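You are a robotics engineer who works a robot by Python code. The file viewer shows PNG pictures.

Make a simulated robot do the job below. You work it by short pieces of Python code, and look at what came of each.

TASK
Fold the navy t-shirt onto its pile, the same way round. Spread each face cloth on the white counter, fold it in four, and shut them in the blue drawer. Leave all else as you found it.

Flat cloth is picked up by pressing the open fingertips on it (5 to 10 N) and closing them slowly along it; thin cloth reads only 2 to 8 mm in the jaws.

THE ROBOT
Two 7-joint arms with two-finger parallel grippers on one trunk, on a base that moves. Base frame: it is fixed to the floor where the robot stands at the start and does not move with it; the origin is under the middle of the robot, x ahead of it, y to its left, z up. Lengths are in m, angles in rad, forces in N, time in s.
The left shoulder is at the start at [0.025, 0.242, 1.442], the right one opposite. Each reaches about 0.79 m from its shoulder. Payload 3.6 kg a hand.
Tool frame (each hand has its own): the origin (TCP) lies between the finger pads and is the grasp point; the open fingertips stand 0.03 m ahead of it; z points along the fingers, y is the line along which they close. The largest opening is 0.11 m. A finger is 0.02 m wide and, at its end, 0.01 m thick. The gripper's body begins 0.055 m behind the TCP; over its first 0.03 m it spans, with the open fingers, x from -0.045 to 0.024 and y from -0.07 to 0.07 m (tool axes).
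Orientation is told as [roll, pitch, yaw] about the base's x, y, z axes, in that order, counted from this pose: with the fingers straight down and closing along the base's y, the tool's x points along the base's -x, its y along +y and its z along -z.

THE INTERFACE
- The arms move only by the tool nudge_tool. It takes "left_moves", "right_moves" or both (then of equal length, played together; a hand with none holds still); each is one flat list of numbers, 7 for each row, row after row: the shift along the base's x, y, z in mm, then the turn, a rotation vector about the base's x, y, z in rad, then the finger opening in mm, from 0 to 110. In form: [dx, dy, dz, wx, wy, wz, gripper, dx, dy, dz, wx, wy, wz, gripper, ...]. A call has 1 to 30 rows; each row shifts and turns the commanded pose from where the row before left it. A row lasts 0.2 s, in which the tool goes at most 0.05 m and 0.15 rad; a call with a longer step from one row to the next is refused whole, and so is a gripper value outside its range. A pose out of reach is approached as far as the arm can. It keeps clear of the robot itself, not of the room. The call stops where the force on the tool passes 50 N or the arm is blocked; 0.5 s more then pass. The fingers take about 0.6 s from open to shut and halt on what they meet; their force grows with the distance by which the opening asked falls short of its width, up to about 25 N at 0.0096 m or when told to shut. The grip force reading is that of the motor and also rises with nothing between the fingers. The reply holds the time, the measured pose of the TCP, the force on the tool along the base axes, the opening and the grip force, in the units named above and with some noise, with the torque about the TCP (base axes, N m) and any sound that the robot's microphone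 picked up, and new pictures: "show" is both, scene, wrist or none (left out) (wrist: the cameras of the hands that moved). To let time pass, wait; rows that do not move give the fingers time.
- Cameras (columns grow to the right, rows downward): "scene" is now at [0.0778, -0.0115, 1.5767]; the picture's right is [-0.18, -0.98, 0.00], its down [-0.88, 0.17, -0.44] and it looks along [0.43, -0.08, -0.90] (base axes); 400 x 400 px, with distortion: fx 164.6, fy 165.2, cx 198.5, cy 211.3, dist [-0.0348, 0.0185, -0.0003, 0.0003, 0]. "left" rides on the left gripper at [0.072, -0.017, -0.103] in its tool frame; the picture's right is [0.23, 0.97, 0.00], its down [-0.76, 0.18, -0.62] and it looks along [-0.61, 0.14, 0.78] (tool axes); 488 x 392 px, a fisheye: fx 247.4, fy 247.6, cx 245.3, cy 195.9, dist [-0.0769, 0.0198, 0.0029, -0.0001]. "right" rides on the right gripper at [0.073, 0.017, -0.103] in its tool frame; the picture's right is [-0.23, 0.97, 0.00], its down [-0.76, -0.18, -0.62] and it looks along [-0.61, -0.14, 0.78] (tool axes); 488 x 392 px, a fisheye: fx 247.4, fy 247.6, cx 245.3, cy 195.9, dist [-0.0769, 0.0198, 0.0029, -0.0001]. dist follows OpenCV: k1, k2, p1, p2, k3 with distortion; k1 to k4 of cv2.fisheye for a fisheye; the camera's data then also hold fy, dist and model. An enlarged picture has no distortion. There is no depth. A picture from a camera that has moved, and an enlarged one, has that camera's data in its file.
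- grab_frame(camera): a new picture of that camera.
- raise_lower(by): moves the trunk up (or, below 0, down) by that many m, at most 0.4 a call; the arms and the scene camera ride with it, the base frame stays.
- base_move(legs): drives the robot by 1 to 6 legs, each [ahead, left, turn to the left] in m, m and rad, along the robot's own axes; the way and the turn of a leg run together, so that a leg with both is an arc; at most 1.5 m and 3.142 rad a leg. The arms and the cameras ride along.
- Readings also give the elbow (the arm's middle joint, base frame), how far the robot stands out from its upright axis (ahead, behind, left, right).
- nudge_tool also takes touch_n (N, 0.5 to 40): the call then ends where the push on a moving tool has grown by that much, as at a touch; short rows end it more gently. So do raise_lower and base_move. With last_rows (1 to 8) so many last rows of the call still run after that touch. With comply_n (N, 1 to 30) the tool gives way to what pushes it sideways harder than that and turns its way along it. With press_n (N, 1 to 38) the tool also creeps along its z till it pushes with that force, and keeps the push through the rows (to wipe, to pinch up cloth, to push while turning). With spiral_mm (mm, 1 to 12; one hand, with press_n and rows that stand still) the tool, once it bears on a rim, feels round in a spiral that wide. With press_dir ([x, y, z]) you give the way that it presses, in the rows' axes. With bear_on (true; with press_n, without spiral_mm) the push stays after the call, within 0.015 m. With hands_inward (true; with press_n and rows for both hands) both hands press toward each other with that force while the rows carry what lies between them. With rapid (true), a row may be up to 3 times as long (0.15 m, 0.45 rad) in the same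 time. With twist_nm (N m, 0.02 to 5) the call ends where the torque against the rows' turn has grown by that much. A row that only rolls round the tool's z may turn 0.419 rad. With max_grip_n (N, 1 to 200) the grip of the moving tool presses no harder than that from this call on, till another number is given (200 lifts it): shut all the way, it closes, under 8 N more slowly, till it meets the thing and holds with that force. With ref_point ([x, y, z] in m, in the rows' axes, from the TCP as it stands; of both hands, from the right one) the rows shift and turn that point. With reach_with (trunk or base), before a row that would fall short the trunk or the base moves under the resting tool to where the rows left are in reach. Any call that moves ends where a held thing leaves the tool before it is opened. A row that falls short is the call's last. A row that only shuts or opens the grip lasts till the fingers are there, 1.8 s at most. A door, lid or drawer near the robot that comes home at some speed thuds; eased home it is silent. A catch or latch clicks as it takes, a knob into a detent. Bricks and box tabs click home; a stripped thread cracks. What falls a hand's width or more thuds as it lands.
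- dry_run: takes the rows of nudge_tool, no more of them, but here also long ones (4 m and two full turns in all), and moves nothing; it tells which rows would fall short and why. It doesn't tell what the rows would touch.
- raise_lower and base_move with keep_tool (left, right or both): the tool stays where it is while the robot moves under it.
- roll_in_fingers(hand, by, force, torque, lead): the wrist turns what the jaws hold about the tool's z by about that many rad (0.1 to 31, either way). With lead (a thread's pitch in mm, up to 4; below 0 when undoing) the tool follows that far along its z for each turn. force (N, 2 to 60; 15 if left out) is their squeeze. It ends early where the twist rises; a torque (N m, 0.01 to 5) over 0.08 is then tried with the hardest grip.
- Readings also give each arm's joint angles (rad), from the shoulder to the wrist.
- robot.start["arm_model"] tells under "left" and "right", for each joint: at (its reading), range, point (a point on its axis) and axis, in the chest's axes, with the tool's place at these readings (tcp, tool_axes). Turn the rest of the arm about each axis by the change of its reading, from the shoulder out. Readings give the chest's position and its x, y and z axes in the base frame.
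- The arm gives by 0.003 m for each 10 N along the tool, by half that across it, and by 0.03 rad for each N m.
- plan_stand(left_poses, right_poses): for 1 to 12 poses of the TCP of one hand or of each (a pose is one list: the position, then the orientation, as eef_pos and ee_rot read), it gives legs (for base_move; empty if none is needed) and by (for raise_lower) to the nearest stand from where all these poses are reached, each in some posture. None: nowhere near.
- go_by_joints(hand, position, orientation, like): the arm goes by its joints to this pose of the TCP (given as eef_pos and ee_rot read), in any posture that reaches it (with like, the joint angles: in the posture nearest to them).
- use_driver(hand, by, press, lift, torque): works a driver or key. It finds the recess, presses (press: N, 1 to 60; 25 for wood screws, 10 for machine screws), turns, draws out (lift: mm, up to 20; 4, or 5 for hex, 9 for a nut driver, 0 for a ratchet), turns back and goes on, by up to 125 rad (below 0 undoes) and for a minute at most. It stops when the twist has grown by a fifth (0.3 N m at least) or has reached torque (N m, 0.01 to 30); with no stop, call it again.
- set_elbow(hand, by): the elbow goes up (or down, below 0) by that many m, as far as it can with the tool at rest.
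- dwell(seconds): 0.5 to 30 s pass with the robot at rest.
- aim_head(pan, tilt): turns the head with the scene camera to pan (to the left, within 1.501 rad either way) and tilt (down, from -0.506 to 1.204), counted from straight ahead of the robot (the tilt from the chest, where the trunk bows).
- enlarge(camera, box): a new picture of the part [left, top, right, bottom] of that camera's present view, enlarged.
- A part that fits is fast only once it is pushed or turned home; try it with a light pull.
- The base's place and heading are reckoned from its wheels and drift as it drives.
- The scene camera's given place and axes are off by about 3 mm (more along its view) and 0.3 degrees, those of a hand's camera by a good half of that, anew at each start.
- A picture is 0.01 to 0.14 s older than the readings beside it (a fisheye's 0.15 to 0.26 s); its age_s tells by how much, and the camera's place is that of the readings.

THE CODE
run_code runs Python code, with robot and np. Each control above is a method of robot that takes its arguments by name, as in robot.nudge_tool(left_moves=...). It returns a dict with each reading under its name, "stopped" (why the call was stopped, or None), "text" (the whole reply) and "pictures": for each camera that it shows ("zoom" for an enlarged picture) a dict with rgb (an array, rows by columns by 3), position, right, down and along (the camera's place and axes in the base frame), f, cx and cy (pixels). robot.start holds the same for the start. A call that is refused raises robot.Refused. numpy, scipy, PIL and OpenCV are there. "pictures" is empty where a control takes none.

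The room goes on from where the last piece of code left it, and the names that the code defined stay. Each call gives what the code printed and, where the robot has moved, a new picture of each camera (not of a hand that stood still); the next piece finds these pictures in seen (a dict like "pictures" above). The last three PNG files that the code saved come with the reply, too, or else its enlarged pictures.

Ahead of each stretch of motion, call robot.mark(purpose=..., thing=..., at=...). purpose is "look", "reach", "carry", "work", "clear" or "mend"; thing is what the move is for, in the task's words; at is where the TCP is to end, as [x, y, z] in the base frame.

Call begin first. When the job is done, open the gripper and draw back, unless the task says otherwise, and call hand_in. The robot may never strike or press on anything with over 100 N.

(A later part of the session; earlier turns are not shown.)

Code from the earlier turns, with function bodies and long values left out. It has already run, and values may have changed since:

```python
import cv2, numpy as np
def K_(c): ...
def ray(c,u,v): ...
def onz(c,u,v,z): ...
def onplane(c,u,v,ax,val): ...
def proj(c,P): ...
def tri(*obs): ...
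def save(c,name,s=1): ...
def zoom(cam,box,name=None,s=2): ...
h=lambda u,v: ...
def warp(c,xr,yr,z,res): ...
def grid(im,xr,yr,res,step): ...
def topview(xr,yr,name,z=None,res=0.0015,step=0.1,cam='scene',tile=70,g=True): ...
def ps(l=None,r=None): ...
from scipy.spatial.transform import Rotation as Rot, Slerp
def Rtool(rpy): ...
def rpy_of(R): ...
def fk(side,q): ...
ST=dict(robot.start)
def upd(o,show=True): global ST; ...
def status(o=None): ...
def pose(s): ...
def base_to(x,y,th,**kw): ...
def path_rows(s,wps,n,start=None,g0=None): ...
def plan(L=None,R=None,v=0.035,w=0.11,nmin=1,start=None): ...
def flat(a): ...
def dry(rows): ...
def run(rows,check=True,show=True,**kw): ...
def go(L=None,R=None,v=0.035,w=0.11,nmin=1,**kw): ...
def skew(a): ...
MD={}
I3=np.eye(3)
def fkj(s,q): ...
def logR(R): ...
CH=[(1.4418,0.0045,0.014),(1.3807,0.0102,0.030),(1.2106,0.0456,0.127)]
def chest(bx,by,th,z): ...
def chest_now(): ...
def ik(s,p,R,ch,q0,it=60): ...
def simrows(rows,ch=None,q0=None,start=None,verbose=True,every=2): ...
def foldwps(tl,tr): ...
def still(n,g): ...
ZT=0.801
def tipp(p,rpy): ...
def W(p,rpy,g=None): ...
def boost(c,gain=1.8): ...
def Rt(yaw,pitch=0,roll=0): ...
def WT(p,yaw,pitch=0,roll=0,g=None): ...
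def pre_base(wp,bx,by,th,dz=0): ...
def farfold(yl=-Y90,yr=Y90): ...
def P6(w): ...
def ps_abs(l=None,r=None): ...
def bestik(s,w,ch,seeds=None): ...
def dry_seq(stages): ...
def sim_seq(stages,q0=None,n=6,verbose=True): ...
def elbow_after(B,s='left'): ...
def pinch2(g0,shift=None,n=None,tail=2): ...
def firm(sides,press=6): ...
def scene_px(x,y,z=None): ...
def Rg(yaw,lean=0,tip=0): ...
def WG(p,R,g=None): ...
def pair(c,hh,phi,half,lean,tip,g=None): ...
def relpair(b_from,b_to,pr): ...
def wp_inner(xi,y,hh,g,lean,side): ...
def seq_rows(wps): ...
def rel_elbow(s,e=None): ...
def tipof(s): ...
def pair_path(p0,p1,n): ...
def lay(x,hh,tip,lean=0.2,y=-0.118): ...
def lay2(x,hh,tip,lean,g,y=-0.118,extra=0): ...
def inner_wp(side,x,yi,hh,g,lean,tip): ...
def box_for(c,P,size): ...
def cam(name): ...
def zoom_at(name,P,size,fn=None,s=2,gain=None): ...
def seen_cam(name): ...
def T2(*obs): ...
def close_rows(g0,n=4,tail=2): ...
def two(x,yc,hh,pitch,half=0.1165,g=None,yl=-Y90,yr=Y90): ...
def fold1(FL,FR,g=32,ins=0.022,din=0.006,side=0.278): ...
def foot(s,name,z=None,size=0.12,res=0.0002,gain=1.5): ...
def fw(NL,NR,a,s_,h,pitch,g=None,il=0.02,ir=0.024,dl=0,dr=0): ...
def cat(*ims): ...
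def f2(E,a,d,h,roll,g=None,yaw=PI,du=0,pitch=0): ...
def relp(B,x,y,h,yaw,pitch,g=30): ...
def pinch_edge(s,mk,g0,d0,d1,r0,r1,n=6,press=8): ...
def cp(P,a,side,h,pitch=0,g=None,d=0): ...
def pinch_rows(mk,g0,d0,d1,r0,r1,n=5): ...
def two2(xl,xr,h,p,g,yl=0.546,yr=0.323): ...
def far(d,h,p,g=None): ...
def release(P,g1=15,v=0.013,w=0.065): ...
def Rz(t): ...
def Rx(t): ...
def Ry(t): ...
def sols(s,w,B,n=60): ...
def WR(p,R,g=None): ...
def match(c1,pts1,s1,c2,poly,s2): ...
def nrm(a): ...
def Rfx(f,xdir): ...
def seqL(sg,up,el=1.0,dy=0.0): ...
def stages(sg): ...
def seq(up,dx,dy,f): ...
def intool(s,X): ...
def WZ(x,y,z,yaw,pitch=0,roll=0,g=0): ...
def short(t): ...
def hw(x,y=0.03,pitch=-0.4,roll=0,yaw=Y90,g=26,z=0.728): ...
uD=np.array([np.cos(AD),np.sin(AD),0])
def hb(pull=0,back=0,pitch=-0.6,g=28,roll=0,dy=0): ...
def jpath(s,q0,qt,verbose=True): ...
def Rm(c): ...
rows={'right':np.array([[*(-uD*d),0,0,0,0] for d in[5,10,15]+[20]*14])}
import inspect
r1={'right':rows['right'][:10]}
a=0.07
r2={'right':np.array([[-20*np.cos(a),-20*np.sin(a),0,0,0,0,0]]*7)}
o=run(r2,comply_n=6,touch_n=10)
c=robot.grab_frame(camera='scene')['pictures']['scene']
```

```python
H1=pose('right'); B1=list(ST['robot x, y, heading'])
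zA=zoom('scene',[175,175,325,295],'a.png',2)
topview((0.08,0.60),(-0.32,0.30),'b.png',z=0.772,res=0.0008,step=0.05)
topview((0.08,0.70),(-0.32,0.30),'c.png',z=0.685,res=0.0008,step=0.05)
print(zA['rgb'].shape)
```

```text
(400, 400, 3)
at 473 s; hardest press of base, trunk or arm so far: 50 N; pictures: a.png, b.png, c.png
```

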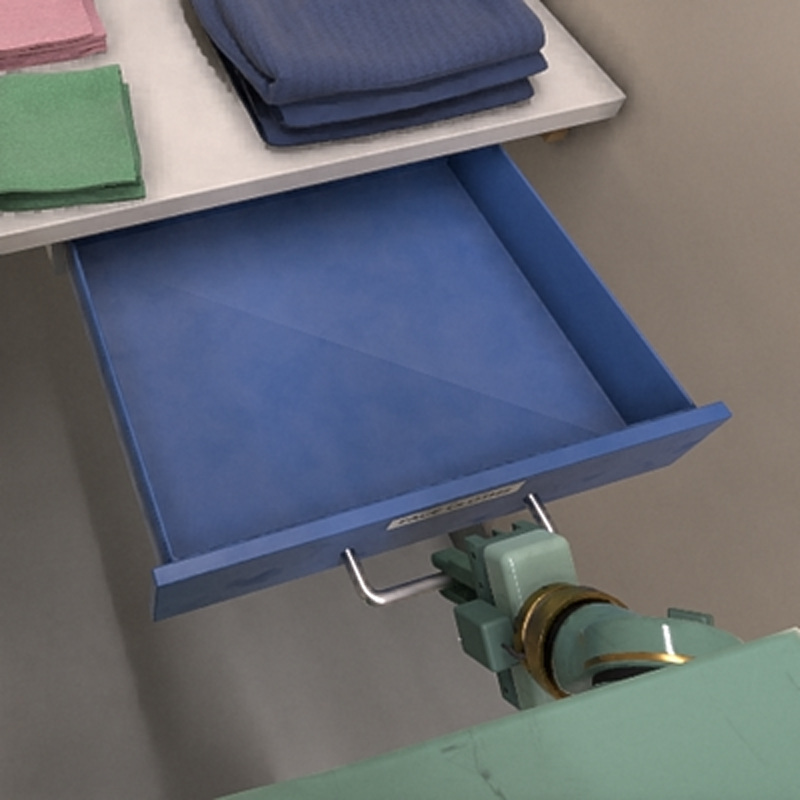

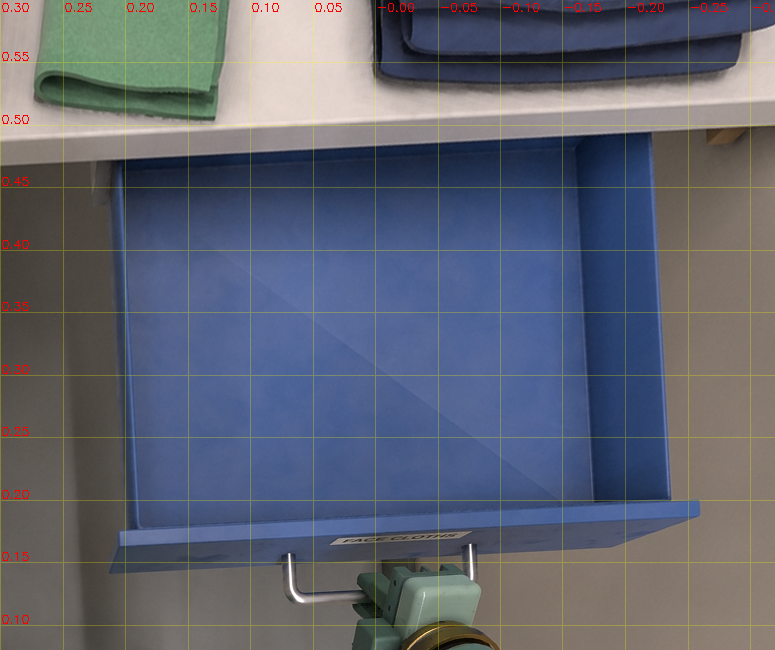

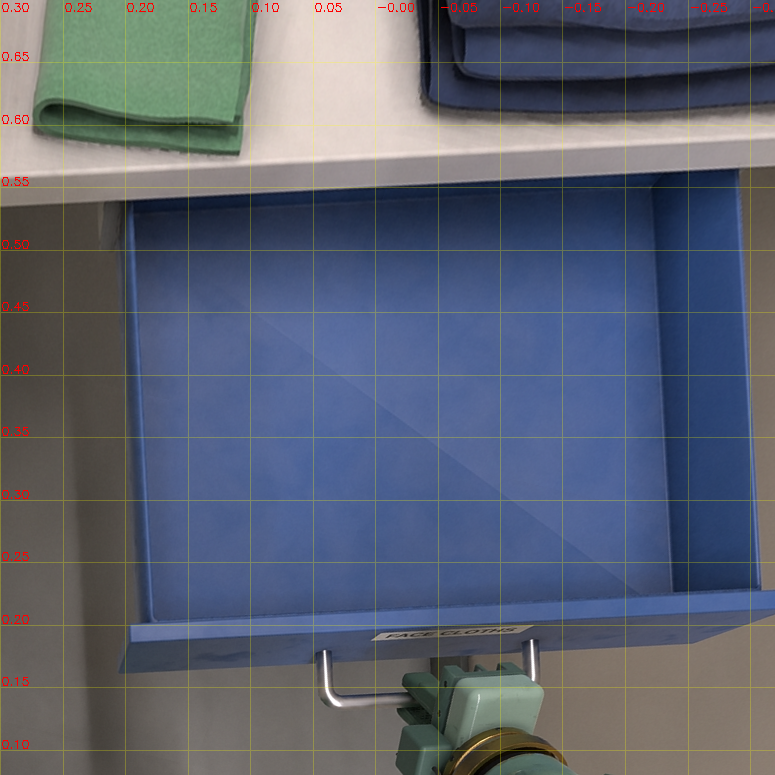

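```python
AM=robot.start['arm_model']['right']
print(MD['right']['rng']); print(CH)
ZF=0.683
def cyc(pk,pl):
    # pk: fold edge xy ; pl: final fingertip xy
    return [WZ(pk[0],pk[1]-0.02,ZT+0.005,0,0,-0.22),WZ(pk[0]-0.02,pk[1]-0.08,ZT+0.145,0,0,0),WZ(pl[0]+0.02,min(pk[1]-0.14,0.1),ZT+0.135,0,0,0),
            WZ(pl[0],pl[1]-0.10,ZF+0.14,0,0,-0.3),WZ(pl[0],pl[1],ZF+0.012,0,0,-0.25),WZ(pl[0],pl[1]+0.02,ZT+0.05,0,0,-0.1)]
def evalB(B,wps,q0,verbose=False,n=4):
    cp_,cR=chest(*B); q=np.array(q0); p0,R0,_,_=fkj('right',q); worst=0; mg=9; el=[]
    rng=MD['right']['rng']
    for i,w in enumerate(wps):
        p1=cR.T@(w[0]-cp_); R1=cR.T@w[1]; sl=Slerp([0,1],Rot.from_matrix([R0,R1])); em=0
        for a in np.linspace(0,1,n+1)[1:]:
            q,e,pts=ik('right',p0+(p1-p0)*a,sl(a).as_matrix(),(np.zeros(3),I3),q); em=max(em,e)
        p0,R0=p1,R1
        m=np.minimum(q-rng[:,0],rng[:,1]-q)
        if i>0: worst=max(worst,em); mg=min(mg,m.min()); el.append(pts[3])
        if verbose: print(i,'err %.3f'%em,'q',np.round(q,2),'elb',np.round(cR@pts[3]+cp_,2),'rel',np.round(pts[3],2))
    return worst,mg,np.array(el)
wps=cyc((0.565,0.26),(0.41,-0.085))+cyc((0.567,0.437),(0.41,0.08))+cyc((0.747,0.265),(0.255,-0.03))
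q0=ST['right_joint angles']
for B in [(0.17,0.46,-0.03,1.235),(0.17,0.46,-0.03,1.28),(0.17,0.46,-0.2,1.28),(0.17,0.46,-0.4,1.28),(0.17,0.46,-0.4,1.32),(0.17,0.46,-0.2,1.32),(0.2,0.46,-0.6,1.30),(0.12,0.44,-0.2,1.28)]:
    w_,m_,el=evalB(B,wps,q0); print(B,'err %.3f margin %.2f'%(w_,m_),'elb lat min %.2f'%(-el[:,1]).min())
```

```text
[[-1.1519  2.9671]
 [-0.4014  2.5656]
 [-2.5656  2.5656]
 [ 0.0349  2.5133]
 [-2.8623  2.8623]
 [-2.8623  2.8623]
 [-3.002   3.002 ]]
[(1.4418, 0.0045, 0.014), (1.3807, 0.0102, 0.03), (1.2106, 0.0456, 0.127), (1.3344, 0.017, 0.048), (1.2701, 0.03, 0.083), (1.4007, 0.008, 0.024), (1.3, 0.0228, 0.065), [1.18, 0.051, 0.153]]
(0.17, 0.46, -0.03, 1.235) err 0.116 margin 0.03 elb lat min 0.12
(0.17, 0.46, -0.03, 1.28) err 0.072 margin 0.03 elb lat min 0.12
(0.17, 0.46, -0.2, 1.28) err 0.326 margin 0.03 elb lat min 0.11
(0.17, 0.46, -0.4, 1.28) err 0.298 margin 0.03 elb lat min 0.10
(0.17, 0.46, -0.4, 1.32) err 0.277 margin 0.03 elb lat min 0.10
(0.17, 0.46, -0.2, 1.32) err 0.063 margin 0.03 elb lat min 0.11
(0.2, 0.46, -0.6, 1.3) err 0.093 margin 0.03 elb lat min 0.10
(0.12, 0.44, -0.2, 1.28) err 0.079 margin 0.03 elb lat min 0.10
at 473 s; hardest press of base, trunk or arm so far: 50 N; pictures: none, as the robot has not moved
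```

```python
evalB((0.17,0.46,-0.03,1.28),wps,q0,True); print()
evalB((0.12,0.44,-0.2,1.28),wps,q0,True); print()
for w in wps[:6]:
    print(np.round(w[0],2))
```

```text
0 err 0.000 q [ 0.21 -0.37  0.1   1.68  0.13 -2.13  0.53] elb [0.28 0.32 0.99] rel [ 0.11 -0.13 -0.28]
1 err 0.036 q [ 0.36 -0.37  0.35  2.06  0.73 -2.83  0.67] elb [0.32 0.32 1.  ] rel [ 0.15 -0.14 -0.27]
2 err 0.041 q [ 0.19 -0.37  0.66  2.36  0.82 -2.83  0.31] elb [0.27 0.31 0.99] rel [ 0.1  -0.14 -0.29]
3 err 0.000 q [ 0.04  0.35  0.81  1.59  0.7  -1.94 -0.19] elb [0.22 0.09 0.99] rel [ 0.05 -0.37 -0.28]
4 err 0.000 q [-0.06  0.18  0.6   1.45  0.47 -1.54 -0.16] elb [0.19 0.15 0.97] rel [ 0.03 -0.31 -0.3 ]
5 err 0.000 q [ 0.16  0.04  0.91  1.93  0.89 -2.52  0.01] elb [0.25 0.18 0.97] rel [ 0.09 -0.28 -0.3 ]
6 err 0.000 q [ 0.32 -0.37 -0.41  1.35  0.38 -2.27  1.21] elb [0.31 0.34 1.01] rel [ 0.13 -0.12 -0.26]
7 err 0.041 q [ 0.21 -0.37 -0.25  1.98  0.87 -2.83  1.31] elb [0.28 0.33 1.  ] rel [ 0.11 -0.12 -0.28]
8 err 0.044 q [ 0.19 -0.37  0.66  2.36  0.82 -2.83  0.31] elb [0.27 0.31 0.99] rel [ 0.1  -0.14 -0.29]
9 err 0.006 q [-0.13  0.04  0.56  2.05  0.64 -2.15  0.16] elb [0.17 0.19 0.97] rel [ 0.   -0.27 -0.31]
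10 err 0.000 q [-0.24 -0.01  0.25  1.75  0.32 -1.65  0.26] elb [0.14 0.21 0.97] rel [-0.03 -0.25 -0.31]
11 err 0.000 q [-0.05 -0.3   0.54  2.28  0.71 -2.52  0.26] elb [0.2  0.29 0.98] rel [ 0.03 -0.16 -0.3 ]
12 err 0.000 q [ 1.03 -0.14 -0.08  0.36  0.23 -1.61  0.67] elb [0.48 0.26 1.12] rel [ 0.3  -0.2  -0.13]
13 err 0.000 q [ 0.91 -0.2   0.39  1.18  0.53 -2.48  0.65] elb [0.46 0.26 1.09] rel [ 0.28 -0.19 -0.17]
14 err 0.072 q [-0.15 -0.37  0.99  2.48  1.26 -2.83  0.2 ] elb [0.16 0.31 0.98] rel [-0.01 -0.15 -0.3 ]
15 err 0.020 q [-0.08 -0.04  1.27  1.99  0.69 -1.97 -0.62] elb [0.17 0.2  0.97] rel [ 0.   -0.26 -0.31]
16 err 0.000 q [-0.2  -0.28  1.08  1.79  0.41 -1.41 -0.71] elb [0.14 0.28 0.98] rel [-0.03 -0.18 -0.3 ]
17 err 0.000 q [ 0.05 -0.29  1.35  2.31  0.91 -2.48 -0.44] elb [0.21 0.28 0.97] rel [ 0.04 -0.18 -0.31]

0 err 0.000 q [ 0.47 -0.37 -0.09  1.22  0.16 -2.04  0.66] elb [0.28 0.28 1.02] rel [ 0.18 -0.13 -0.25]
1 err 0.017 q [ 0.56 -0.37  0.14  1.68  0.81 -2.83  0.88] elb [0.3  0.27 1.03] rel [ 0.2  -0.13 -0.23]
2 err 0.032 q [ 0.31 -0.37  0.35  2.1   0.75 -2.83  0.49] elb [0.23 0.28 1.  ] rel [ 0.14 -0.14 -0.27]
3 err 0.000 q [ 0.28  0.43  0.32  1.42  0.71 -1.93  0.04] elb [0.17 0.04 1.01] rel [ 0.12 -0.38 -0.26]
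4 err 0.000 q [ 0.18  0.3   0.13  1.24  0.5  -1.55  0.09] elb [0.16 0.09 0.99] rel [ 0.1  -0.34 -0.29]
5 err 0.000 q [ 0.28  0.12  0.46  1.75  0.9  -2.48  0.27] elb [0.19 0.13 0.98] rel [ 0.13 -0.29 -0.29]
6 err 0.000 q [ 0.86 -0.37 -1.06  0.69  0.97 -1.91  1.36] elb [0.35 0.29 1.09] rel [ 0.24 -0.1  -0.17]
7 err 0.000 q [ 0.78 -0.06 -0.78  1.53  1.76 -2.83  1.99] elb [0.34 0.19 1.06] rel [ 0.25 -0.2  -0.21]
8 err 0.000 q [ 0.38  0.63 -0.36  2.11  2.06 -2.83  1.73] elb [0.18 0.   1.04] rel [ 0.14 -0.42 -0.23]
9 err 0.000 q [ 0.09  0.49 -0.13  1.84  0.97 -2.21  0.76] elb [0.12 0.05 1.  ] rel [ 0.07 -0.38 -0.27]
10 err 0.000 q [ 0.1   0.35 -0.42  1.52  0.62 -1.75  0.75] elb [0.13 0.09 0.98] rel [ 0.08 -0.34 -0.29]
11 err 0.000 q [ 0.08  0.15 -0.06  2.03  1.2  -2.7   1.04] elb [0.14 0.14 0.97] rel [ 0.07 -0.29 -0.31]
12 err 0.079 q [ 1.1  -0.18 -0.77  0.39  0.72 -1.55  0.79] elb [0.41 0.24 1.17] rel [ 0.3  -0.14 -0.09]
13 err 0.059 q [ 1.3  -0.09 -0.5   0.39  1.02 -1.87  0.67] elb [0.43 0.19 1.23] rel [ 0.33 -0.18 -0.03]
14 err 0.025 q [-0.2   0.85 -0.04  2.48  1.87 -2.49  1.49] elb [ 0.04 -0.03  1.07] rel [ 0.01 -0.47 -0.21]
15 err 0.000 q [-0.39  0.51  0.44  1.96  0.96 -1.89  0.24] elb [-0.01  0.05  1.03] rel [-0.06 -0.41 -0.26]
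16 err 0.000 q [-0.38  0.34  0.15  1.75  0.56 -1.51  0.23] elb [-0.    0.11  1.  ] rel [-0.06 -0.35 -0.28]
17 err 0.000 q [-0.39  0.31  0.42  2.26  1.25 -2.36  0.54] elb [-0.01  0.11  1.  ] rel [-0.07 -0.35 -0.28]

[0.56 0.25 0.84]
[0.54 0.18 0.98]
[0.43 0.1  0.97]
[ 0.41 -0.18  0.85]
[ 0.41 -0.08  0.72]
[ 0.41 -0.06  0.88]
at 473 s; hardest press of base, trunk or arm so far: 50 N; pictures: none, as the robot has not moved
```

```python
def cyc(pk,pl):
    return [WZ(pk[0],pk[1]-0.02,ZT+0.05,0,0,-0.25),WZ(pk[0],pk[1]-0.02,ZT+0.005,0,0,-0.22),WZ(pk[0]-0.02,pk[1]-0.07,ZT+0.135,0,-0.1,-0.5),WZ(pl[0]+0.02,min(pk[1]-0.12,0.15),ZT+0.125,0,-0.1,-0.5),
            WZ(pl[0],pl[1]-0.08,ZF+0.14,0,0,-0.5),WZ(pl[0],pl[1],ZF+0.012,0,0,-0.25),WZ(pl[0],pl[1]+0.02,ZT+0.03,0,0,-0.25)]
wps=cyc((0.565,0.26),(0.41,-0.085))+cyc((0.747,0.265),(0.255,-0.03))+cyc((0.567,0.437),(0.41,0.08))
import re
for B in [(0.18,0.46,0,1.27),(0.18,0.46,0,1.31),(0.18,0.46,0.2,1.31),(0.18,0.46,0.2,1.27),(0.22,0.46,0.0,1.31),(0.2,0.5,0.1,1.29),(0.18,0.44,0.3,1.33),(0.22,0.46,0.15,1.34)]:
    out=[]
    for k in range(3):
        try: t=dry_seq([(B,None,w) for w in wps[7*k:7*k+7]])
        except Exception as e: t=str(e)
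        out.append('ok' if 'every row is in reach' in t else t[:260].replace('\n',' '))
    print(B); [print('   ',x) for x in out]
```

```text
(0.18, 0.46, 0, 1.27)
    right hand would fall short: row 4 (row 4: joint 4 at its end (1 is at the shoulder); short by 0.011 m and 0.0 rad; another posture of the arm reaches the last pose; with reach_with the robot looks for a place from which the rows are in reach)
    right hand would fall short: row 4, 5, 6 (row 4: joint 4 at its end (1 is at the shoulder); short by 0.165 m and 0.0 rad; another posture of the arm reaches the last pose; with reach_with the robot looks for a place from which the rows are in reach)
    right hand would fall short: row 4 (row 4: joint 4 at its end (1 is at the shoulder); short by 0.013 m and 0.0 rad; another posture of the arm reaches the last pose; with reach_with the robot looks for a place from which the rows are in reach)
(0.18, 0.46, 0, 1.31)
    ok
    right hand would fall short: row 4, 5 (row 4: joint 4 at its end (1 is at the shoulder); short by 0.115 m and 0.0 rad; another posture of the arm reaches the last pose; with reach_with the robot looks for a place from which the rows are in reach)
    ok
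(0.18, 0.46, 0.2, 1.31)
    right hand would fall short: row 4 (row 4: joint 4 at its end (1 is at the shoulder); short by 0.011 m and 0.0 rad; another posture of the arm reaches the last pose; with reach_with the robot looks for a place from which the rows are in reach)
    right hand would fall short: row 4, 5 (row 4: joint 4 at its end (1 is at the shoulder); short by 0.167 m and 0.0 rad; another posture of the arm reaches the last pose; with reach_with the robot looks for a place from which the rows are in reach)
    right hand would fall short: row 4 (row 4: joint 4 at its end (1 is at the shoulder); short by 0.013 m and 0.0 rad; another posture of the arm reaches the last pose; with reach_with the robot looks for a place from which the rows are in reach)
(0.18, 0.46, 0.2, 1.27)
    right hand would fall short: row 4, 5 (row 4: joint 4 at its end (1 is at the shoulder); short by 0.064 m and 0.0 rad; another posture of the arm reaches the last pose; with reach_with the robot looks for a place from which the rows are in reach)
    right hand would fall short: row 4, 5, 6 (row 4: joint 4 at its end (1 is at the shoulder); short by 0.214 m and 0.0 rad; another posture of the arm reaches the last pose; with reach_with the robot looks for a place from which the rows are in reach)
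    right hand would fall short: row 4, 5 (row 4: joint 4 at its end (1 is at the shoulder); short by 0.081 m and 0.0 rad; another posture of the arm reaches the last pose; with reach_with the robot looks for a place from which the rows are in reach)
(0.22, 0.46, 0.0, 1.31)
    ok
    right hand would fall short: row 4, 5 (row 4: joint 4 at its end (1 is at the shoulder); short by 0.156 m and 0.0 rad; another posture of the arm reaches the last pose; with reach_with the robot looks for a place from which the rows are in reach)
    ok
(0.2, 0.5, 0.1, 1.29)
    right hand would fall short: row 4, 5 (row 4: joint 4 at its end (1 is at the shoulder); short by 0.039 m and 0.0 rad; another posture of the arm reaches the last pose; with reach_with the robot looks for a place from which the rows are in reach)
    right hand would fall short: row 4, 5 (row 4: joint 4 at its end (1 is at the shoulder); short by 0.194 m and 0.0 rad; another posture of the arm reaches the last pose; with reach_with the robot looks for a place from which the rows are in reach)
    right hand would fall short: row 4, 5 (row 4: joint 4 at its end (1 is at the shoulder); short by 0.062 m and 0.0 rad; another posture of the arm reaches the last pose; with reach_with the robot looks for a place from which the rows are in reach)
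(0.18, 0.44, 0.3, 1.33)
    ok
    right hand would fall short: row 4, 5 (row 4: joint 4 at its end (1 is at the shoulder); short by 0.151 m and 0.0 rad; another posture of the arm reaches the last pose; with reach_with the robot looks for a place from which the rows are in reach)
    ok
(0.22, 0.46, 0.15, 1.34)
    ok
    right hand would fall short: row 4, 5 (row 4: joint 4 at its end (1 is at the shoulder); short by 0.137 m and 0.0 rad; another posture of the arm reaches the last pose; with reach_with the robot looks for a place from which the rows are in reach)
    ok
at 473 s; hardest press of base, trunk or arm so far: 50 N; pictures: scene
```

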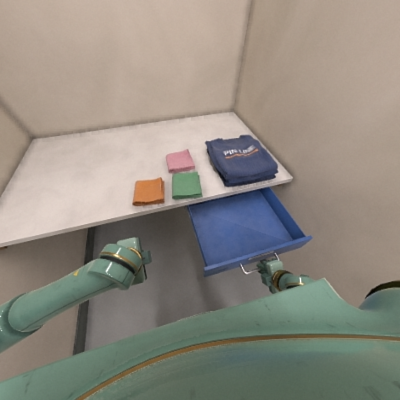

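```python
def cyc(pk,pl):
    return [WZ(pk[0],pk[1]-0.02,ZT+0.05,0,0,-0.25),WZ(pk[0],pk[1]-0.02,ZT+0.005,0,0,-0.22),WZ(pk[0]-0.02,pk[1]-0.07,ZT+0.135,0,-0.1,-0.5),WZ(0.41,0.11,ZT+0.125,0,-0.1,-0.5),
            WZ(pl[0],pl[1]-0.08,ZF+0.14,0,0,-0.5),WZ(pl[0],pl[1],ZF+0.012,0,0,-0.25),WZ(pl[0],pl[1]+0.02,ZT+0.03,0,0,-0.25)]
for plC in [(0.275,-0.08),(0.25,-0.08),(0.275,0.0)]:
  wps=cyc((0.565,0.26),(0.425,-0.085))+cyc((0.747,0.265),plC)+cyc((0.567,0.437),(0.425,0.08))
  for B in [(0.18,0.46,0,1.31),(0.2,0.46,0,1.31),(0.17,0.47,0,1.30)]:
    t=dry_seq([(B,None,w) for w in wps])
    print(plC,B,'ok' if 'every row is in reach' in t else t[:200])
evalB((0.18,0.46,0,1.31),wps,q0,True);
```

```text
Traceback (most recent call last):
  File "code203", line 7, in <module>
    t=dry_seq([(B,None,w) for w in wps])
  File "code45", line 12, in dry_seq
    return robot.dry_run(left_moves=flat(out['left']),right_moves=flat(out['right']))['text']
           ~~~~~~~~~~~~~^^^^^^^^^^^^^^^^^^^^^^^^^^^^^^^^^^^^^^^^^^^^^^^^^^^^^^^^^^^^^
Refused: row 21 goes too far
at 473 s; hardest press of base, trunk or arm so far: 50 N; pictures: scene
```

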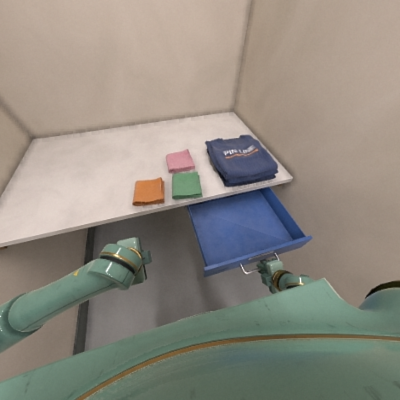

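```python
for plC in [(0.275,-0.08),(0.25,-0.08),(0.275,0.0)]:
  wps=cyc((0.565,0.26),(0.425,-0.085))+cyc((0.747,0.265),plC)+cyc((0.567,0.437),(0.425,0.08))
  for B in [(0.18,0.46,0,1.31),(0.2,0.46,0,1.31),(0.17,0.47,0,1.30)]:
    for part in (wps[:14],wps[7:]):
        t=dry_seq([(B,None,w) for w in part])
        print(plC,B,'ok' if 'every row is in reach' in t else t[:200])
evalB((0.18,0.46,0,1.31),wps,q0,True);
```

```text
(0.275, -0.08) (0.18, 0.46, 0, 1.31) ok
(0.275, -0.08) (0.18, 0.46, 0, 1.31) ok
(0.275, -0.08) (0.2, 0.46, 0, 1.31) ok
(0.275, -0.08) (0.2, 0.46, 0, 1.31) ok
(0.275, -0.08) (0.17, 0.47, 0, 1.3) ok
(0.275, -0.08) (0.17, 0.47, 0, 1.3) ok
(0.25, -0.08) (0.18, 0.46, 0, 1.31) ok
(0.25, -0.08) (0.18, 0.46, 0, 1.31) ok
(0.25, -0.08) (0.2, 0.46, 0, 1.31) ok
(0.25, -0.08) (0.2, 0.46, 0, 1.31) ok
(0.25, -0.08) (0.17, 0.47, 0, 1.3) ok
(0.25, -0.08) (0.17, 0.47, 0, 1.3) ok
(0.275, 0.0) (0.18, 0.46, 0, 1.31) ok
(0.275, 0.0) (0.18, 0.46, 0, 1.31) ok
(0.275, 0.0) (0.2, 0.46, 0, 1.31) ok
(0.275, 0.0) (0.2, 0.46, 0, 1.31) ok
(0.275, 0.0) (0.17, 0.47, 0, 1.3) ok
(0.275, 0.0) (0.17, 0.47, 0, 1.3) ok
0 err 0.000 q [ 0.17 -0.37  0.09  1.75  0.14 -2.21  0.57] elb [0.28 0.33 1.02] rel [ 0.1  -0.13 -0.28]
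1 err 0.000 q [ 0.15 -0.29  0.08  1.63  0.17 -2.05  0.57] elb [0.28 0.31 1.01] rel [ 0.09 -0.15 -0.29]
2 err 0.000 q [ 0.09 -0.33 -0.04  2.06 -0.   -2.34  0.52] elb [0.26 0.32 1.01] rel [ 0.07 -0.14 -0.29]
3 err 0.000 q [-0.36 -0.18  0.1   2.47  0.19 -2.23  0.39] elb [0.12 0.27 1.02] rel [-0.06 -0.19 -0.3 ]
4 err 0.000 q [-0.21  0.42  0.53  1.64  0.54 -1.66  0.08] elb [0.17 0.08 1.03] rel [-0.01 -0.38 -0.28]
5 err 0.000 q [-0.13  0.35  0.39  1.29  0.56 -1.37 -0.  ] elb [0.19 0.1  1.02] rel [ 0.01 -0.36 -0.29]
6 err 0.000 q [-0.19  0.26  0.57  1.86  0.81 -2.03  0.2 ] elb [0.17 0.12 1.01] rel [-0.01 -0.34 -0.3 ]
7 err 0.000 q [ 0.87 -0.1  -0.12  0.67  0.36 -1.85  0.76] elb [0.47 0.25 1.12] rel [ 0.28 -0.21 -0.18]
8 err 0.001 q [ 1.04 -0.1  -0.22  0.19  0.32 -1.44  0.65] elb [0.49 0.26 1.16] rel [ 0.3  -0.2  -0.13]
9 err 0.063 q [ 1.25 -0.16 -0.15  0.06  0.08 -1.73  0.84] elb [0.52 0.27 1.22] rel [ 0.32 -0.19 -0.07]
10 err 0.287 q [ 0.87 -0.11  0.46  0.06 -0.56 -1.98  1.15] elb [0.46 0.24 1.11] rel [ 0.27 -0.22 -0.18]
11 err 0.288 q [ 0.45  0.61  1.    0.06 -0.43 -1.01 -0.25] elb [0.33 0.02 1.09] rel [ 0.14 -0.44 -0.21]
12 err 0.219 q [ 0.25  0.42  1.18  0.06 -0.23 -0.6  -0.71] elb [0.28 0.07 1.04] rel [ 0.1  -0.39 -0.26]
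13 err 0.266 q [ 0.46  0.64  1.36  0.06 -0.19 -1.4  -0.56] elb [0.32 0.01 1.1 ] rel [ 0.13 -0.45 -0.21]
14 err 0.268 q [ 1.07 -0.37 -1.73  0.06  1.89 -1.68  1.08] elb [0.46 0.36 1.16] rel [ 0.27 -0.1  -0.13]
15 err 0.104 q [ 0.98 -0.37 -1.73  0.06  1.76 -1.51  1.03] elb [0.44 0.36 1.14] rel [ 0.25 -0.1  -0.15]
16 err 0.165 q [ 1.17 -0.37 -1.7   0.06  1.87 -2.06  1.31] elb [0.47 0.36 1.18] rel [ 0.28 -0.1  -0.11]
17 err 0.306 q [ 0.79 -0.37 -2.54  0.06  2.23 -2.17  1.7 ] elb [0.39 0.35 1.08] rel [ 0.2  -0.11 -0.22]
18 err 0.327 q [ 0.63 -0.37 -2.54  0.06  1.98 -2.    1.73] elb [0.35 0.35 1.06] rel [ 0.17 -0.11 -0.24]
19 err 0.311 q [ 0.53 -0.37 -2.54  0.06  1.78 -1.55  1.6 ] elb [0.33 0.35 1.04] rel [ 0.14 -0.11 -0.26]
20 err 0.295 q [ 0.73 -0.37 -2.54  0.06  2.14 -1.85  1.5 ] elb [0.38 0.35 1.07] rel [ 0.19 -0.11 -0.23]
at 473 s; hardest press of base, trunk or arm so far: 50 N; pictures: scene
```

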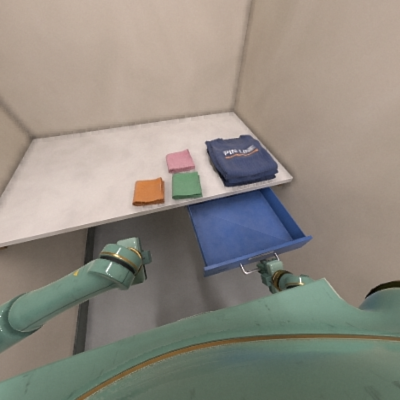

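```python
a=0.055
o=run({'right':np.array([[-10*np.cos(a),-10*np.sin(a),0,0,0,0,0]]*2)},touch_n=7)
print(o['stopped'])
H1=pose('right'); print(H1[0])
```

```text
STOPPED: stopped in row 1 (right hand): the force on the tool changed by as much as was asked; the commanded pose now lies on the row's line, as far along as the tool got
L [0.2117 0.3988 0.8956] [ 0.45  0.   -1.54] F [-0.3, -0.3, 0.9] w 0.0221 g 0.1 elb [0.07 0.67 1.  ] q [ 0.65  0.57 -1.22  2.33  1.1  -2.28  0.6 ]
R [ 0.1222 -0.0231  0.7232] [-0.6  -0.    1.63] F [2.5, 3.6, -0.3] w 0.0119 g 24.7 elb [-0.2  -0.15  1.03] q [-0.6   0.68 -0.26  2.03  0.07 -0.76 -0.59]
base [-0.1323, 0.2792, 0.014] chest [-0.0908, 0.2816, 1.2327] [ 0.994  0.019 -0.11 ] t 473.8
  > right joints allow a turn about the tool's z of: [2.269, -4.014]
  > hardest press of base, trunk or arm so far: 50 N
  > stops so far: 2
  > stopped in row 1 (right hand): the force on the tool changed by as much as was asked; the commanded pose now lies on the row's line, as far along as the tool got
stopped in row 1 (right hand): the force on the tool changed by as much as was asked; the commanded pose now lies on the row's line, as far along as the tool got
[ 0.1222 -0.0231  0.7232]
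at 474 s; hardest press of base, trunk or arm so far: 50 N; pictures: scene
```

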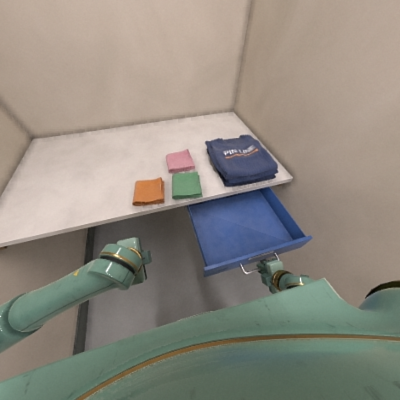

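```python
BS=(0.21,0.50,0.0,1.31)
for plC in [(0.275,-0.08)]:
  wps=cyc((0.565,0.26),(0.425,-0.085))+cyc((0.747,0.265),plC)+cyc((0.567,0.437),(0.425,0.08))
  for B in [BS,(0.21,0.48,0.0,1.30)]:
    for part in (wps[:14],wps[7:]):
        t=dry_seq([(B,None,w) for w in part]); print(B,'ok' if 'every row is in reach' in t else t[:200])
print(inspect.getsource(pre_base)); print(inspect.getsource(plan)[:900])
p,R=pose('right')
w1=(p-0.045*R[:,2],R,28)
w2=(p-0.045*R[:,2]+np.array([0.0,0.005,0.07]),Rt(1.2,-0.45,-0.05),34)
w3=WZ(0.225,0.015,0.835,0,-0.05,-0.25,44)
rows=release([(None,w1),(None,w2),(None,w3)],g1=28,v=0.028,w=0.11)
print(len(rows['right']),dry(rows)[:400]); simrows(rows)
```

```text
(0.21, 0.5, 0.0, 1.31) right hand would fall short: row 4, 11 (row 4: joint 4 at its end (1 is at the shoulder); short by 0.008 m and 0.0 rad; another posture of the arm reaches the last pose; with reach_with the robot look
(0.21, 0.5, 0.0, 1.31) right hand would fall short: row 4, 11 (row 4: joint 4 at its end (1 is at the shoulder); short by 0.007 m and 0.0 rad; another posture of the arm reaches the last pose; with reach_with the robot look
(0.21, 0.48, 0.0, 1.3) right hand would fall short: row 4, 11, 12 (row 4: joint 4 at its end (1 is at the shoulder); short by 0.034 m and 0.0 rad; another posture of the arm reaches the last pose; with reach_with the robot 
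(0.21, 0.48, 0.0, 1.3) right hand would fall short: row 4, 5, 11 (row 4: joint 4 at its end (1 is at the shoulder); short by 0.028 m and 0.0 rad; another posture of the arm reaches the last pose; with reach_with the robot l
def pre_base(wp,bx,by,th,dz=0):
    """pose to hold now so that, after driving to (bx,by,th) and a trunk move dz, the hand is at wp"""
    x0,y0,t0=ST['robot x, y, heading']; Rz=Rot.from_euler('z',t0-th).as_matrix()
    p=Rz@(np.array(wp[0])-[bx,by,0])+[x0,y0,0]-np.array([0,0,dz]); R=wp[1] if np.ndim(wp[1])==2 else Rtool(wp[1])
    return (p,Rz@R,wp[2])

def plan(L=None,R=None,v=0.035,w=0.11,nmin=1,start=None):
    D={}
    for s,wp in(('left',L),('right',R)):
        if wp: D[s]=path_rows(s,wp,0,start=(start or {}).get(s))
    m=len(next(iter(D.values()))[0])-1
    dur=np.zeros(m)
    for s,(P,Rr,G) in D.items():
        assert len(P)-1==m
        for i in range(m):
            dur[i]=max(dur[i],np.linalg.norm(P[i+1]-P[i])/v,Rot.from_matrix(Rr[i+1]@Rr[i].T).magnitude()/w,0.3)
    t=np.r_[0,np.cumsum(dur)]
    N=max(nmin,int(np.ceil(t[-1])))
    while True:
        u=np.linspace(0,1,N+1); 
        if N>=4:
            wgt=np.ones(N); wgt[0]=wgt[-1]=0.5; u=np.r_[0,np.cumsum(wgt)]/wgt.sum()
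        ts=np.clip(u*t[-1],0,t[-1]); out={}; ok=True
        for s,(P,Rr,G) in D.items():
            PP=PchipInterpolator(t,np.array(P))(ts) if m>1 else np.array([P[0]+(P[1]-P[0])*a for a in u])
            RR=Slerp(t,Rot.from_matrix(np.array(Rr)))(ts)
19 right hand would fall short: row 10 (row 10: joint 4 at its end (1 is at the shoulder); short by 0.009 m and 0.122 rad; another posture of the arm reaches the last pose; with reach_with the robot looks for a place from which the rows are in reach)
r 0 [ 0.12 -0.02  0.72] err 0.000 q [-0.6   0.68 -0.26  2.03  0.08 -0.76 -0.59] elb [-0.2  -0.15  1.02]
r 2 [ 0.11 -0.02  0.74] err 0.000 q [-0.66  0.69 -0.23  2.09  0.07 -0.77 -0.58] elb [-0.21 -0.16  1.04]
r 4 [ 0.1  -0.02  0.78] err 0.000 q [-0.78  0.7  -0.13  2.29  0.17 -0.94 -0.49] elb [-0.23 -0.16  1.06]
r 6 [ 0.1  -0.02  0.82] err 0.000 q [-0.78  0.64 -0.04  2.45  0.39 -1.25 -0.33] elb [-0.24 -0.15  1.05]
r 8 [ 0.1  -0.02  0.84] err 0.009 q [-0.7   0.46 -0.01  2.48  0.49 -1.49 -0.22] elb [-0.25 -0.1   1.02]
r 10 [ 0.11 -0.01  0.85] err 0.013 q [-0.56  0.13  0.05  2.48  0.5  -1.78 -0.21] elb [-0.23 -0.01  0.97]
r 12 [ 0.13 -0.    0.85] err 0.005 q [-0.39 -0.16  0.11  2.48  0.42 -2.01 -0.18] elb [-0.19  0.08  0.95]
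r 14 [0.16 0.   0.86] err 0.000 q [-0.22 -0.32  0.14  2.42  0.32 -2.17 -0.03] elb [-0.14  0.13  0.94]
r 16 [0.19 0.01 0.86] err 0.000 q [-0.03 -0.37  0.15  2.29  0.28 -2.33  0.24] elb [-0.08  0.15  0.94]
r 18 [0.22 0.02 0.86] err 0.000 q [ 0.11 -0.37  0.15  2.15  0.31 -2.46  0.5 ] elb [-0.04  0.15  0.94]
at 474 s; hardest press of base, trunk or arm so far: 50 N; pictures: scene
```

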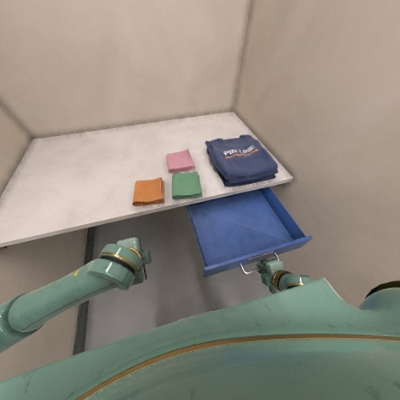

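```python
BS=(0.19,0.49,0.0,1.315)
wps=cyc((0.565,0.26),(0.425,-0.085))+cyc((0.747,0.265),(0.275,-0.08))+cyc((0.567,0.437),(0.425,0.08))
for part in (wps[:14],wps[7:]):
    t=dry_seq([(BS,None,w) for w in part]); print('ok' if 'every row is in reach' in t else t[:200])
w1=(p-0.04*R[:,2],R,28)
w2=WZ(0.125,-0.025,0.795,1.2,-0.33,0,34)
w3=WZ(0.24,0.02,0.825,0,-0.05,-0.25,44)
rows=release([(None,w1),(None,w2),(None,w3)],g1=28,v=0.028,w=0.11)
t=dry(rows); print(len(rows['right']),t[:300])
if 'every row is in reach' in t:
    robot.mark(purpose='clear',thing='blue drawer',at=[float(x) for x in w3[0]])
    o=run(rows)
```

```text
ok
ok
19 every row is in reach
L [0.2116 0.3984 0.8958] [ 0.46  0.   -1.54] F [-0.3, -0.3, 0.6] w 0.0221 g 0.0 elb [0.07 0.67 1.  ] q [ 0.65  0.57 -1.22  2.33  1.1  -2.29  0.6 ]
R [0.2383 0.0262 0.8538] [-0.24 -0.04  0.02] F [-0.2, -0.4, 0.3] w 0.0429 g 0.0 elb [ 0.07 -0.17  1.04] q [ 0.66  0.83 -1.03  2.08  1.56 -2.28  1.86]
base [-0.1323, 0.2792, 0.014] chest [-0.0908, 0.281, 1.2322] [ 0.994  0.019 -0.11 ] t 480.3
  > right joints allow a turn about the tool's z of: [1.047, -4.712]
  > hardest press of base, trunk or arm so far: 50 N
  > stops so far: 2
at 480 s; hardest press of base, trunk or arm so far: 50 N; pictures: scene, right
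```

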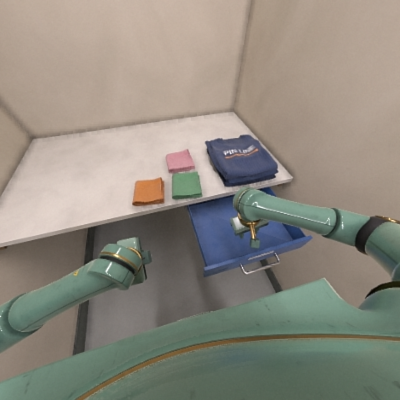

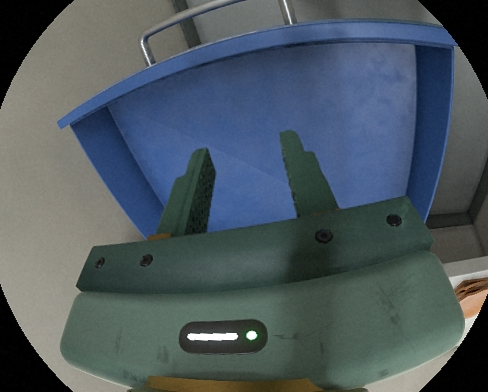

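```python
cw=zoom('right',[40,0,480,353],'a.png',1.64); print(cw['rgb'].shape)
topview((0.12,0.42),(-0.30,0.26),'b.png',z=0.772,res=0.0007,step=0.05,cam='right',tile=0)
topview((0.12,0.42),(-0.30,0.26),'c.png',z=0.683,res=0.0007,step=0.05,cam='right',tile=0);
```

```text
(488, 488, 3)
at 480 s; hardest press of base, trunk or arm so far: 50 N; pictures: a.png, b.png, c.png
```

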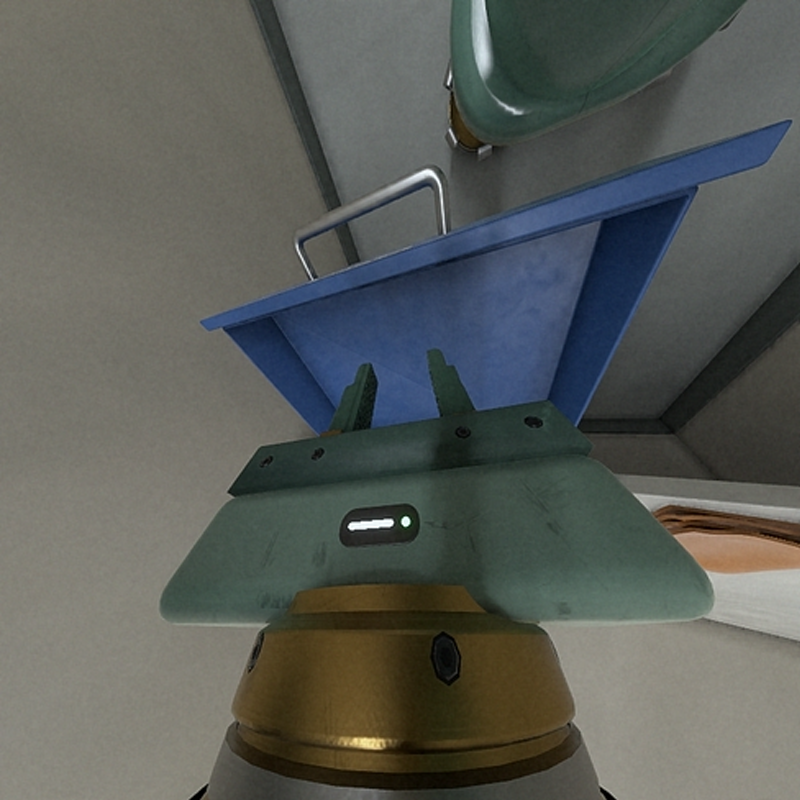

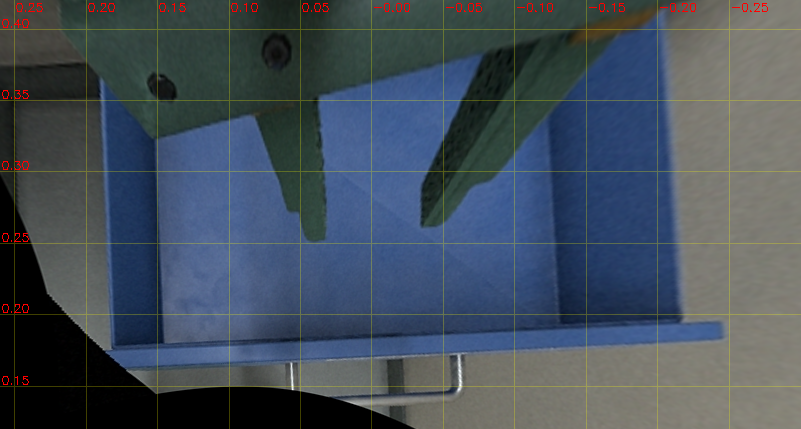

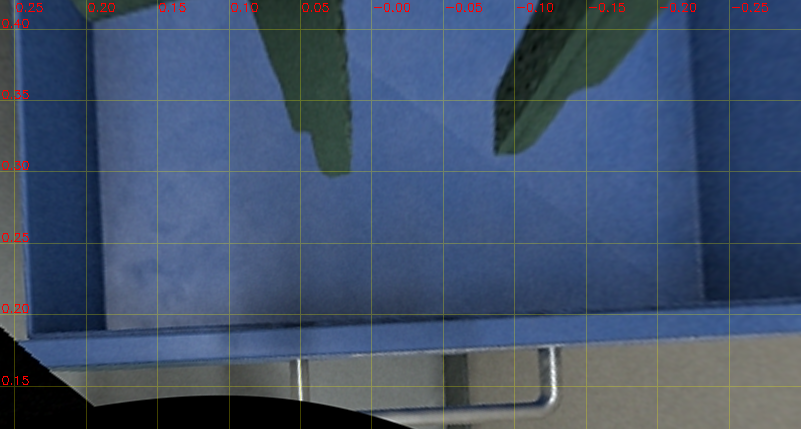

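```python
robot.mark(purpose='reach',thing='green face cloth',at=[0.565,0.25,0.84])
o=upd(robot.raise_lower(by=0.083)); 
bx,by,bt=ST['robot x, y, heading']
def leg(d,th0,dt):
    a=th0+dt/2; c,s=np.cos(a),np.sin(a); return [float(c*d[0]+s*d[1]),float(-s*d[0]+c*d[1]),float(dt)]
legs=[leg((0.0-bx,0.485-by),bt,-bt),leg((0.19,0.005),0,0)]
print(legs)
if not o['stopped']:
    o=upd(robot.base_move(legs=legs)); print(o['stopped'])
```

```text
L [0.2125 0.3991 0.9782] [ 0.45  0.   -1.54] F [-0.2, -0.3, 0.8] w 0.0221 g 0.0 elb [0.04 0.66 1.07] q [ 0.54  0.53 -1.1   2.28  1.07 -2.26  0.48]
R [0.2383 0.0258 0.9357] [-0.24 -0.05  0.02] F [0.0, -0.5, -0.1] w 0.0429 g 0.1 elb [ 0.08 -0.18  1.16] q [ 0.86  0.87 -1.31  2.02  1.53 -2.05  1.81]
base [-0.1322, 0.2792, 0.014] chest [-0.109, 0.2806, 1.3151] [ 0.998  0.019 -0.058] t 481.9
  > hardest press of base, trunk or arm so far: 50 N
  > stops so far: 2
[[0.13363734934835433, 0.20486956547800333, -0.014], [0.19, 0.005, 0.0]]
L [0.5367 0.597  0.9791] [ 0.46  0.   -1.56] F [-0.5, -0.4, 1.0] w 0.0221 g 0.1 elb [0.37 0.86 1.07] q [ 0.54  0.53 -1.1   2.28  1.08 -2.27  0.48]
R [0.5547 0.2236 0.937 ] [-0.24 -0.05 -0.  ] F [0.2, -0.6, -0.1] w 0.0429 g 0.1 elb [0.4  0.02 1.17] q [ 0.87  0.87 -1.31  2.02  1.54 -2.05  1.82]
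base [0.1906, 0.4847, -0.003] chest [0.2124, 0.4859, 1.3151] [ 0.998 -0.002 -0.057] t 486.3
  > hardest press of base, trunk or arm so far: 50 N
  > stops so far: 2
None
at 486 s; hardest press of base, trunk or arm so far: 50 N; pictures: scene, right, left
```

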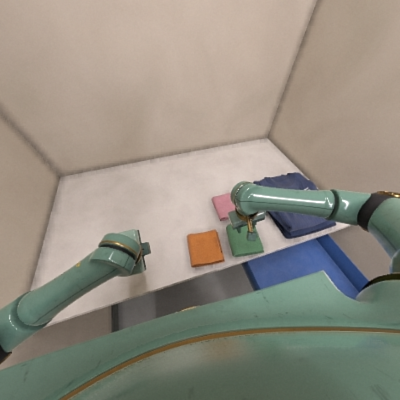

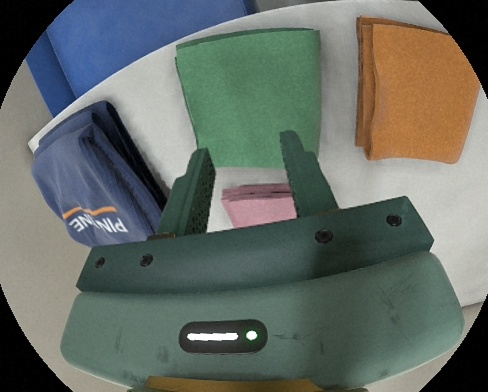

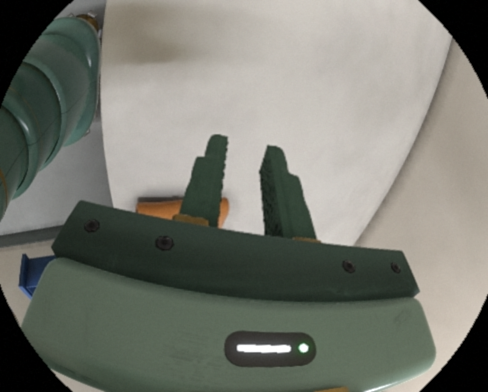

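```python
topview((0.42,0.70),(0.06,0.46),'a.png',z=ZT+0.013,res=0.0005,step=0.02,cam='right',tile=0)
topview((0.42,0.86),(0.0,0.50),'b.png',z=ZT+0.012,res=0.0007,step=0.05)
topview((0.15,0.60),(-0.32,0.30),'c.png',z=0.765,res=0.0008,step=0.05);
```

```text
at 486 s; hardest press of base, trunk or arm so far: 50 N; pictures: a.png, b.png, c.png
```

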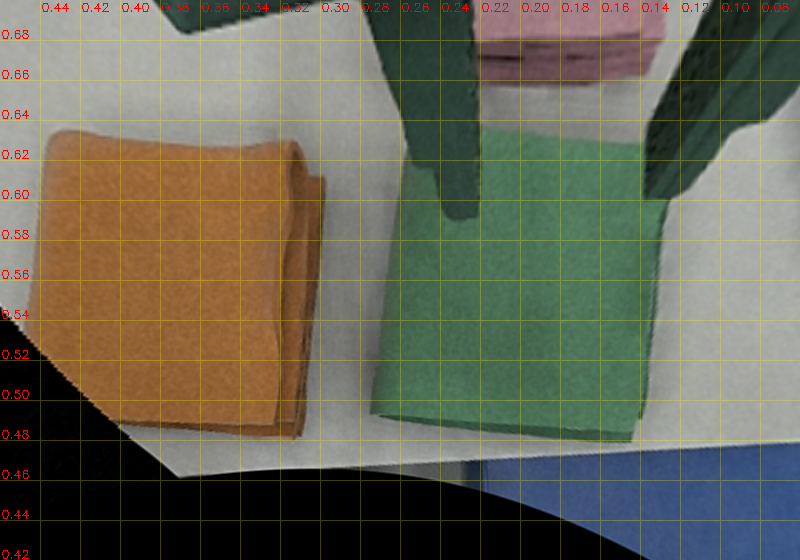

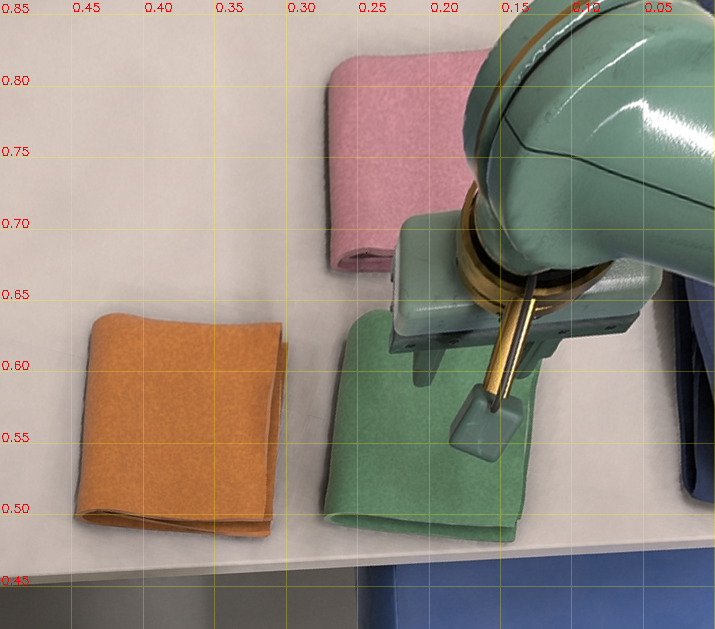

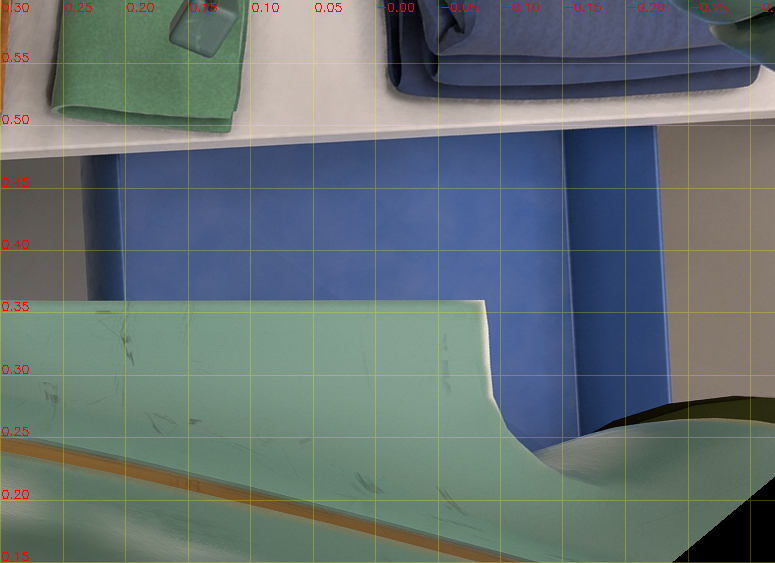

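```python
Eg=(0.566,0.265); ag=-0.12
mk=lambda d,roll,g,h=0.016: f2(Eg,ag,d,h,roll,g,yaw=0)
rows=plan(None,[mk(-0.017,-0.2,46,0.045),mk(-0.017,-0.2,46,0.016)],v=0.02)
o=run(rows)
print(rel_elbow('right'))
foot('right','a.png',z=ZT+0.010,gain=1.3)
zoom_at('scene',[0.565,0.22,0.82],50,'b.png');
```

```text
L [0.5371 0.5971 0.979 ] [ 0.46  0.   -1.56] F [-0.6, -0.3, 0.7] w 0.0221 g 0.0 elb [0.37 0.86 1.07] q [ 0.54  0.53 -1.1   2.28  1.08 -2.27  0.48]
R [0.5651 0.254  0.8457] [-0.2   0.   -0.12] F [0.0, -0.5, -0.1] w 0.0459 g 0.0 elb [0.4  0.07 1.12] q [ 0.75  0.68 -1.32  1.69  1.36 -1.84  1.72]
base [0.1906, 0.4847, -0.003] chest [0.213, 0.4859, 1.3149] [ 0.998 -0.002 -0.058] t 487.8
  > right joints allow a turn about the tool's z of: [1.222, -4.712]
  > hardest press of base, trunk or arm so far: 50 N
  > stops so far: 2
[ 0.2029 -0.4145 -0.1855]
at 488 s; hardest press of base, trunk or arm so far: 50 N; pictures: scene, right, a.png, b.png
```

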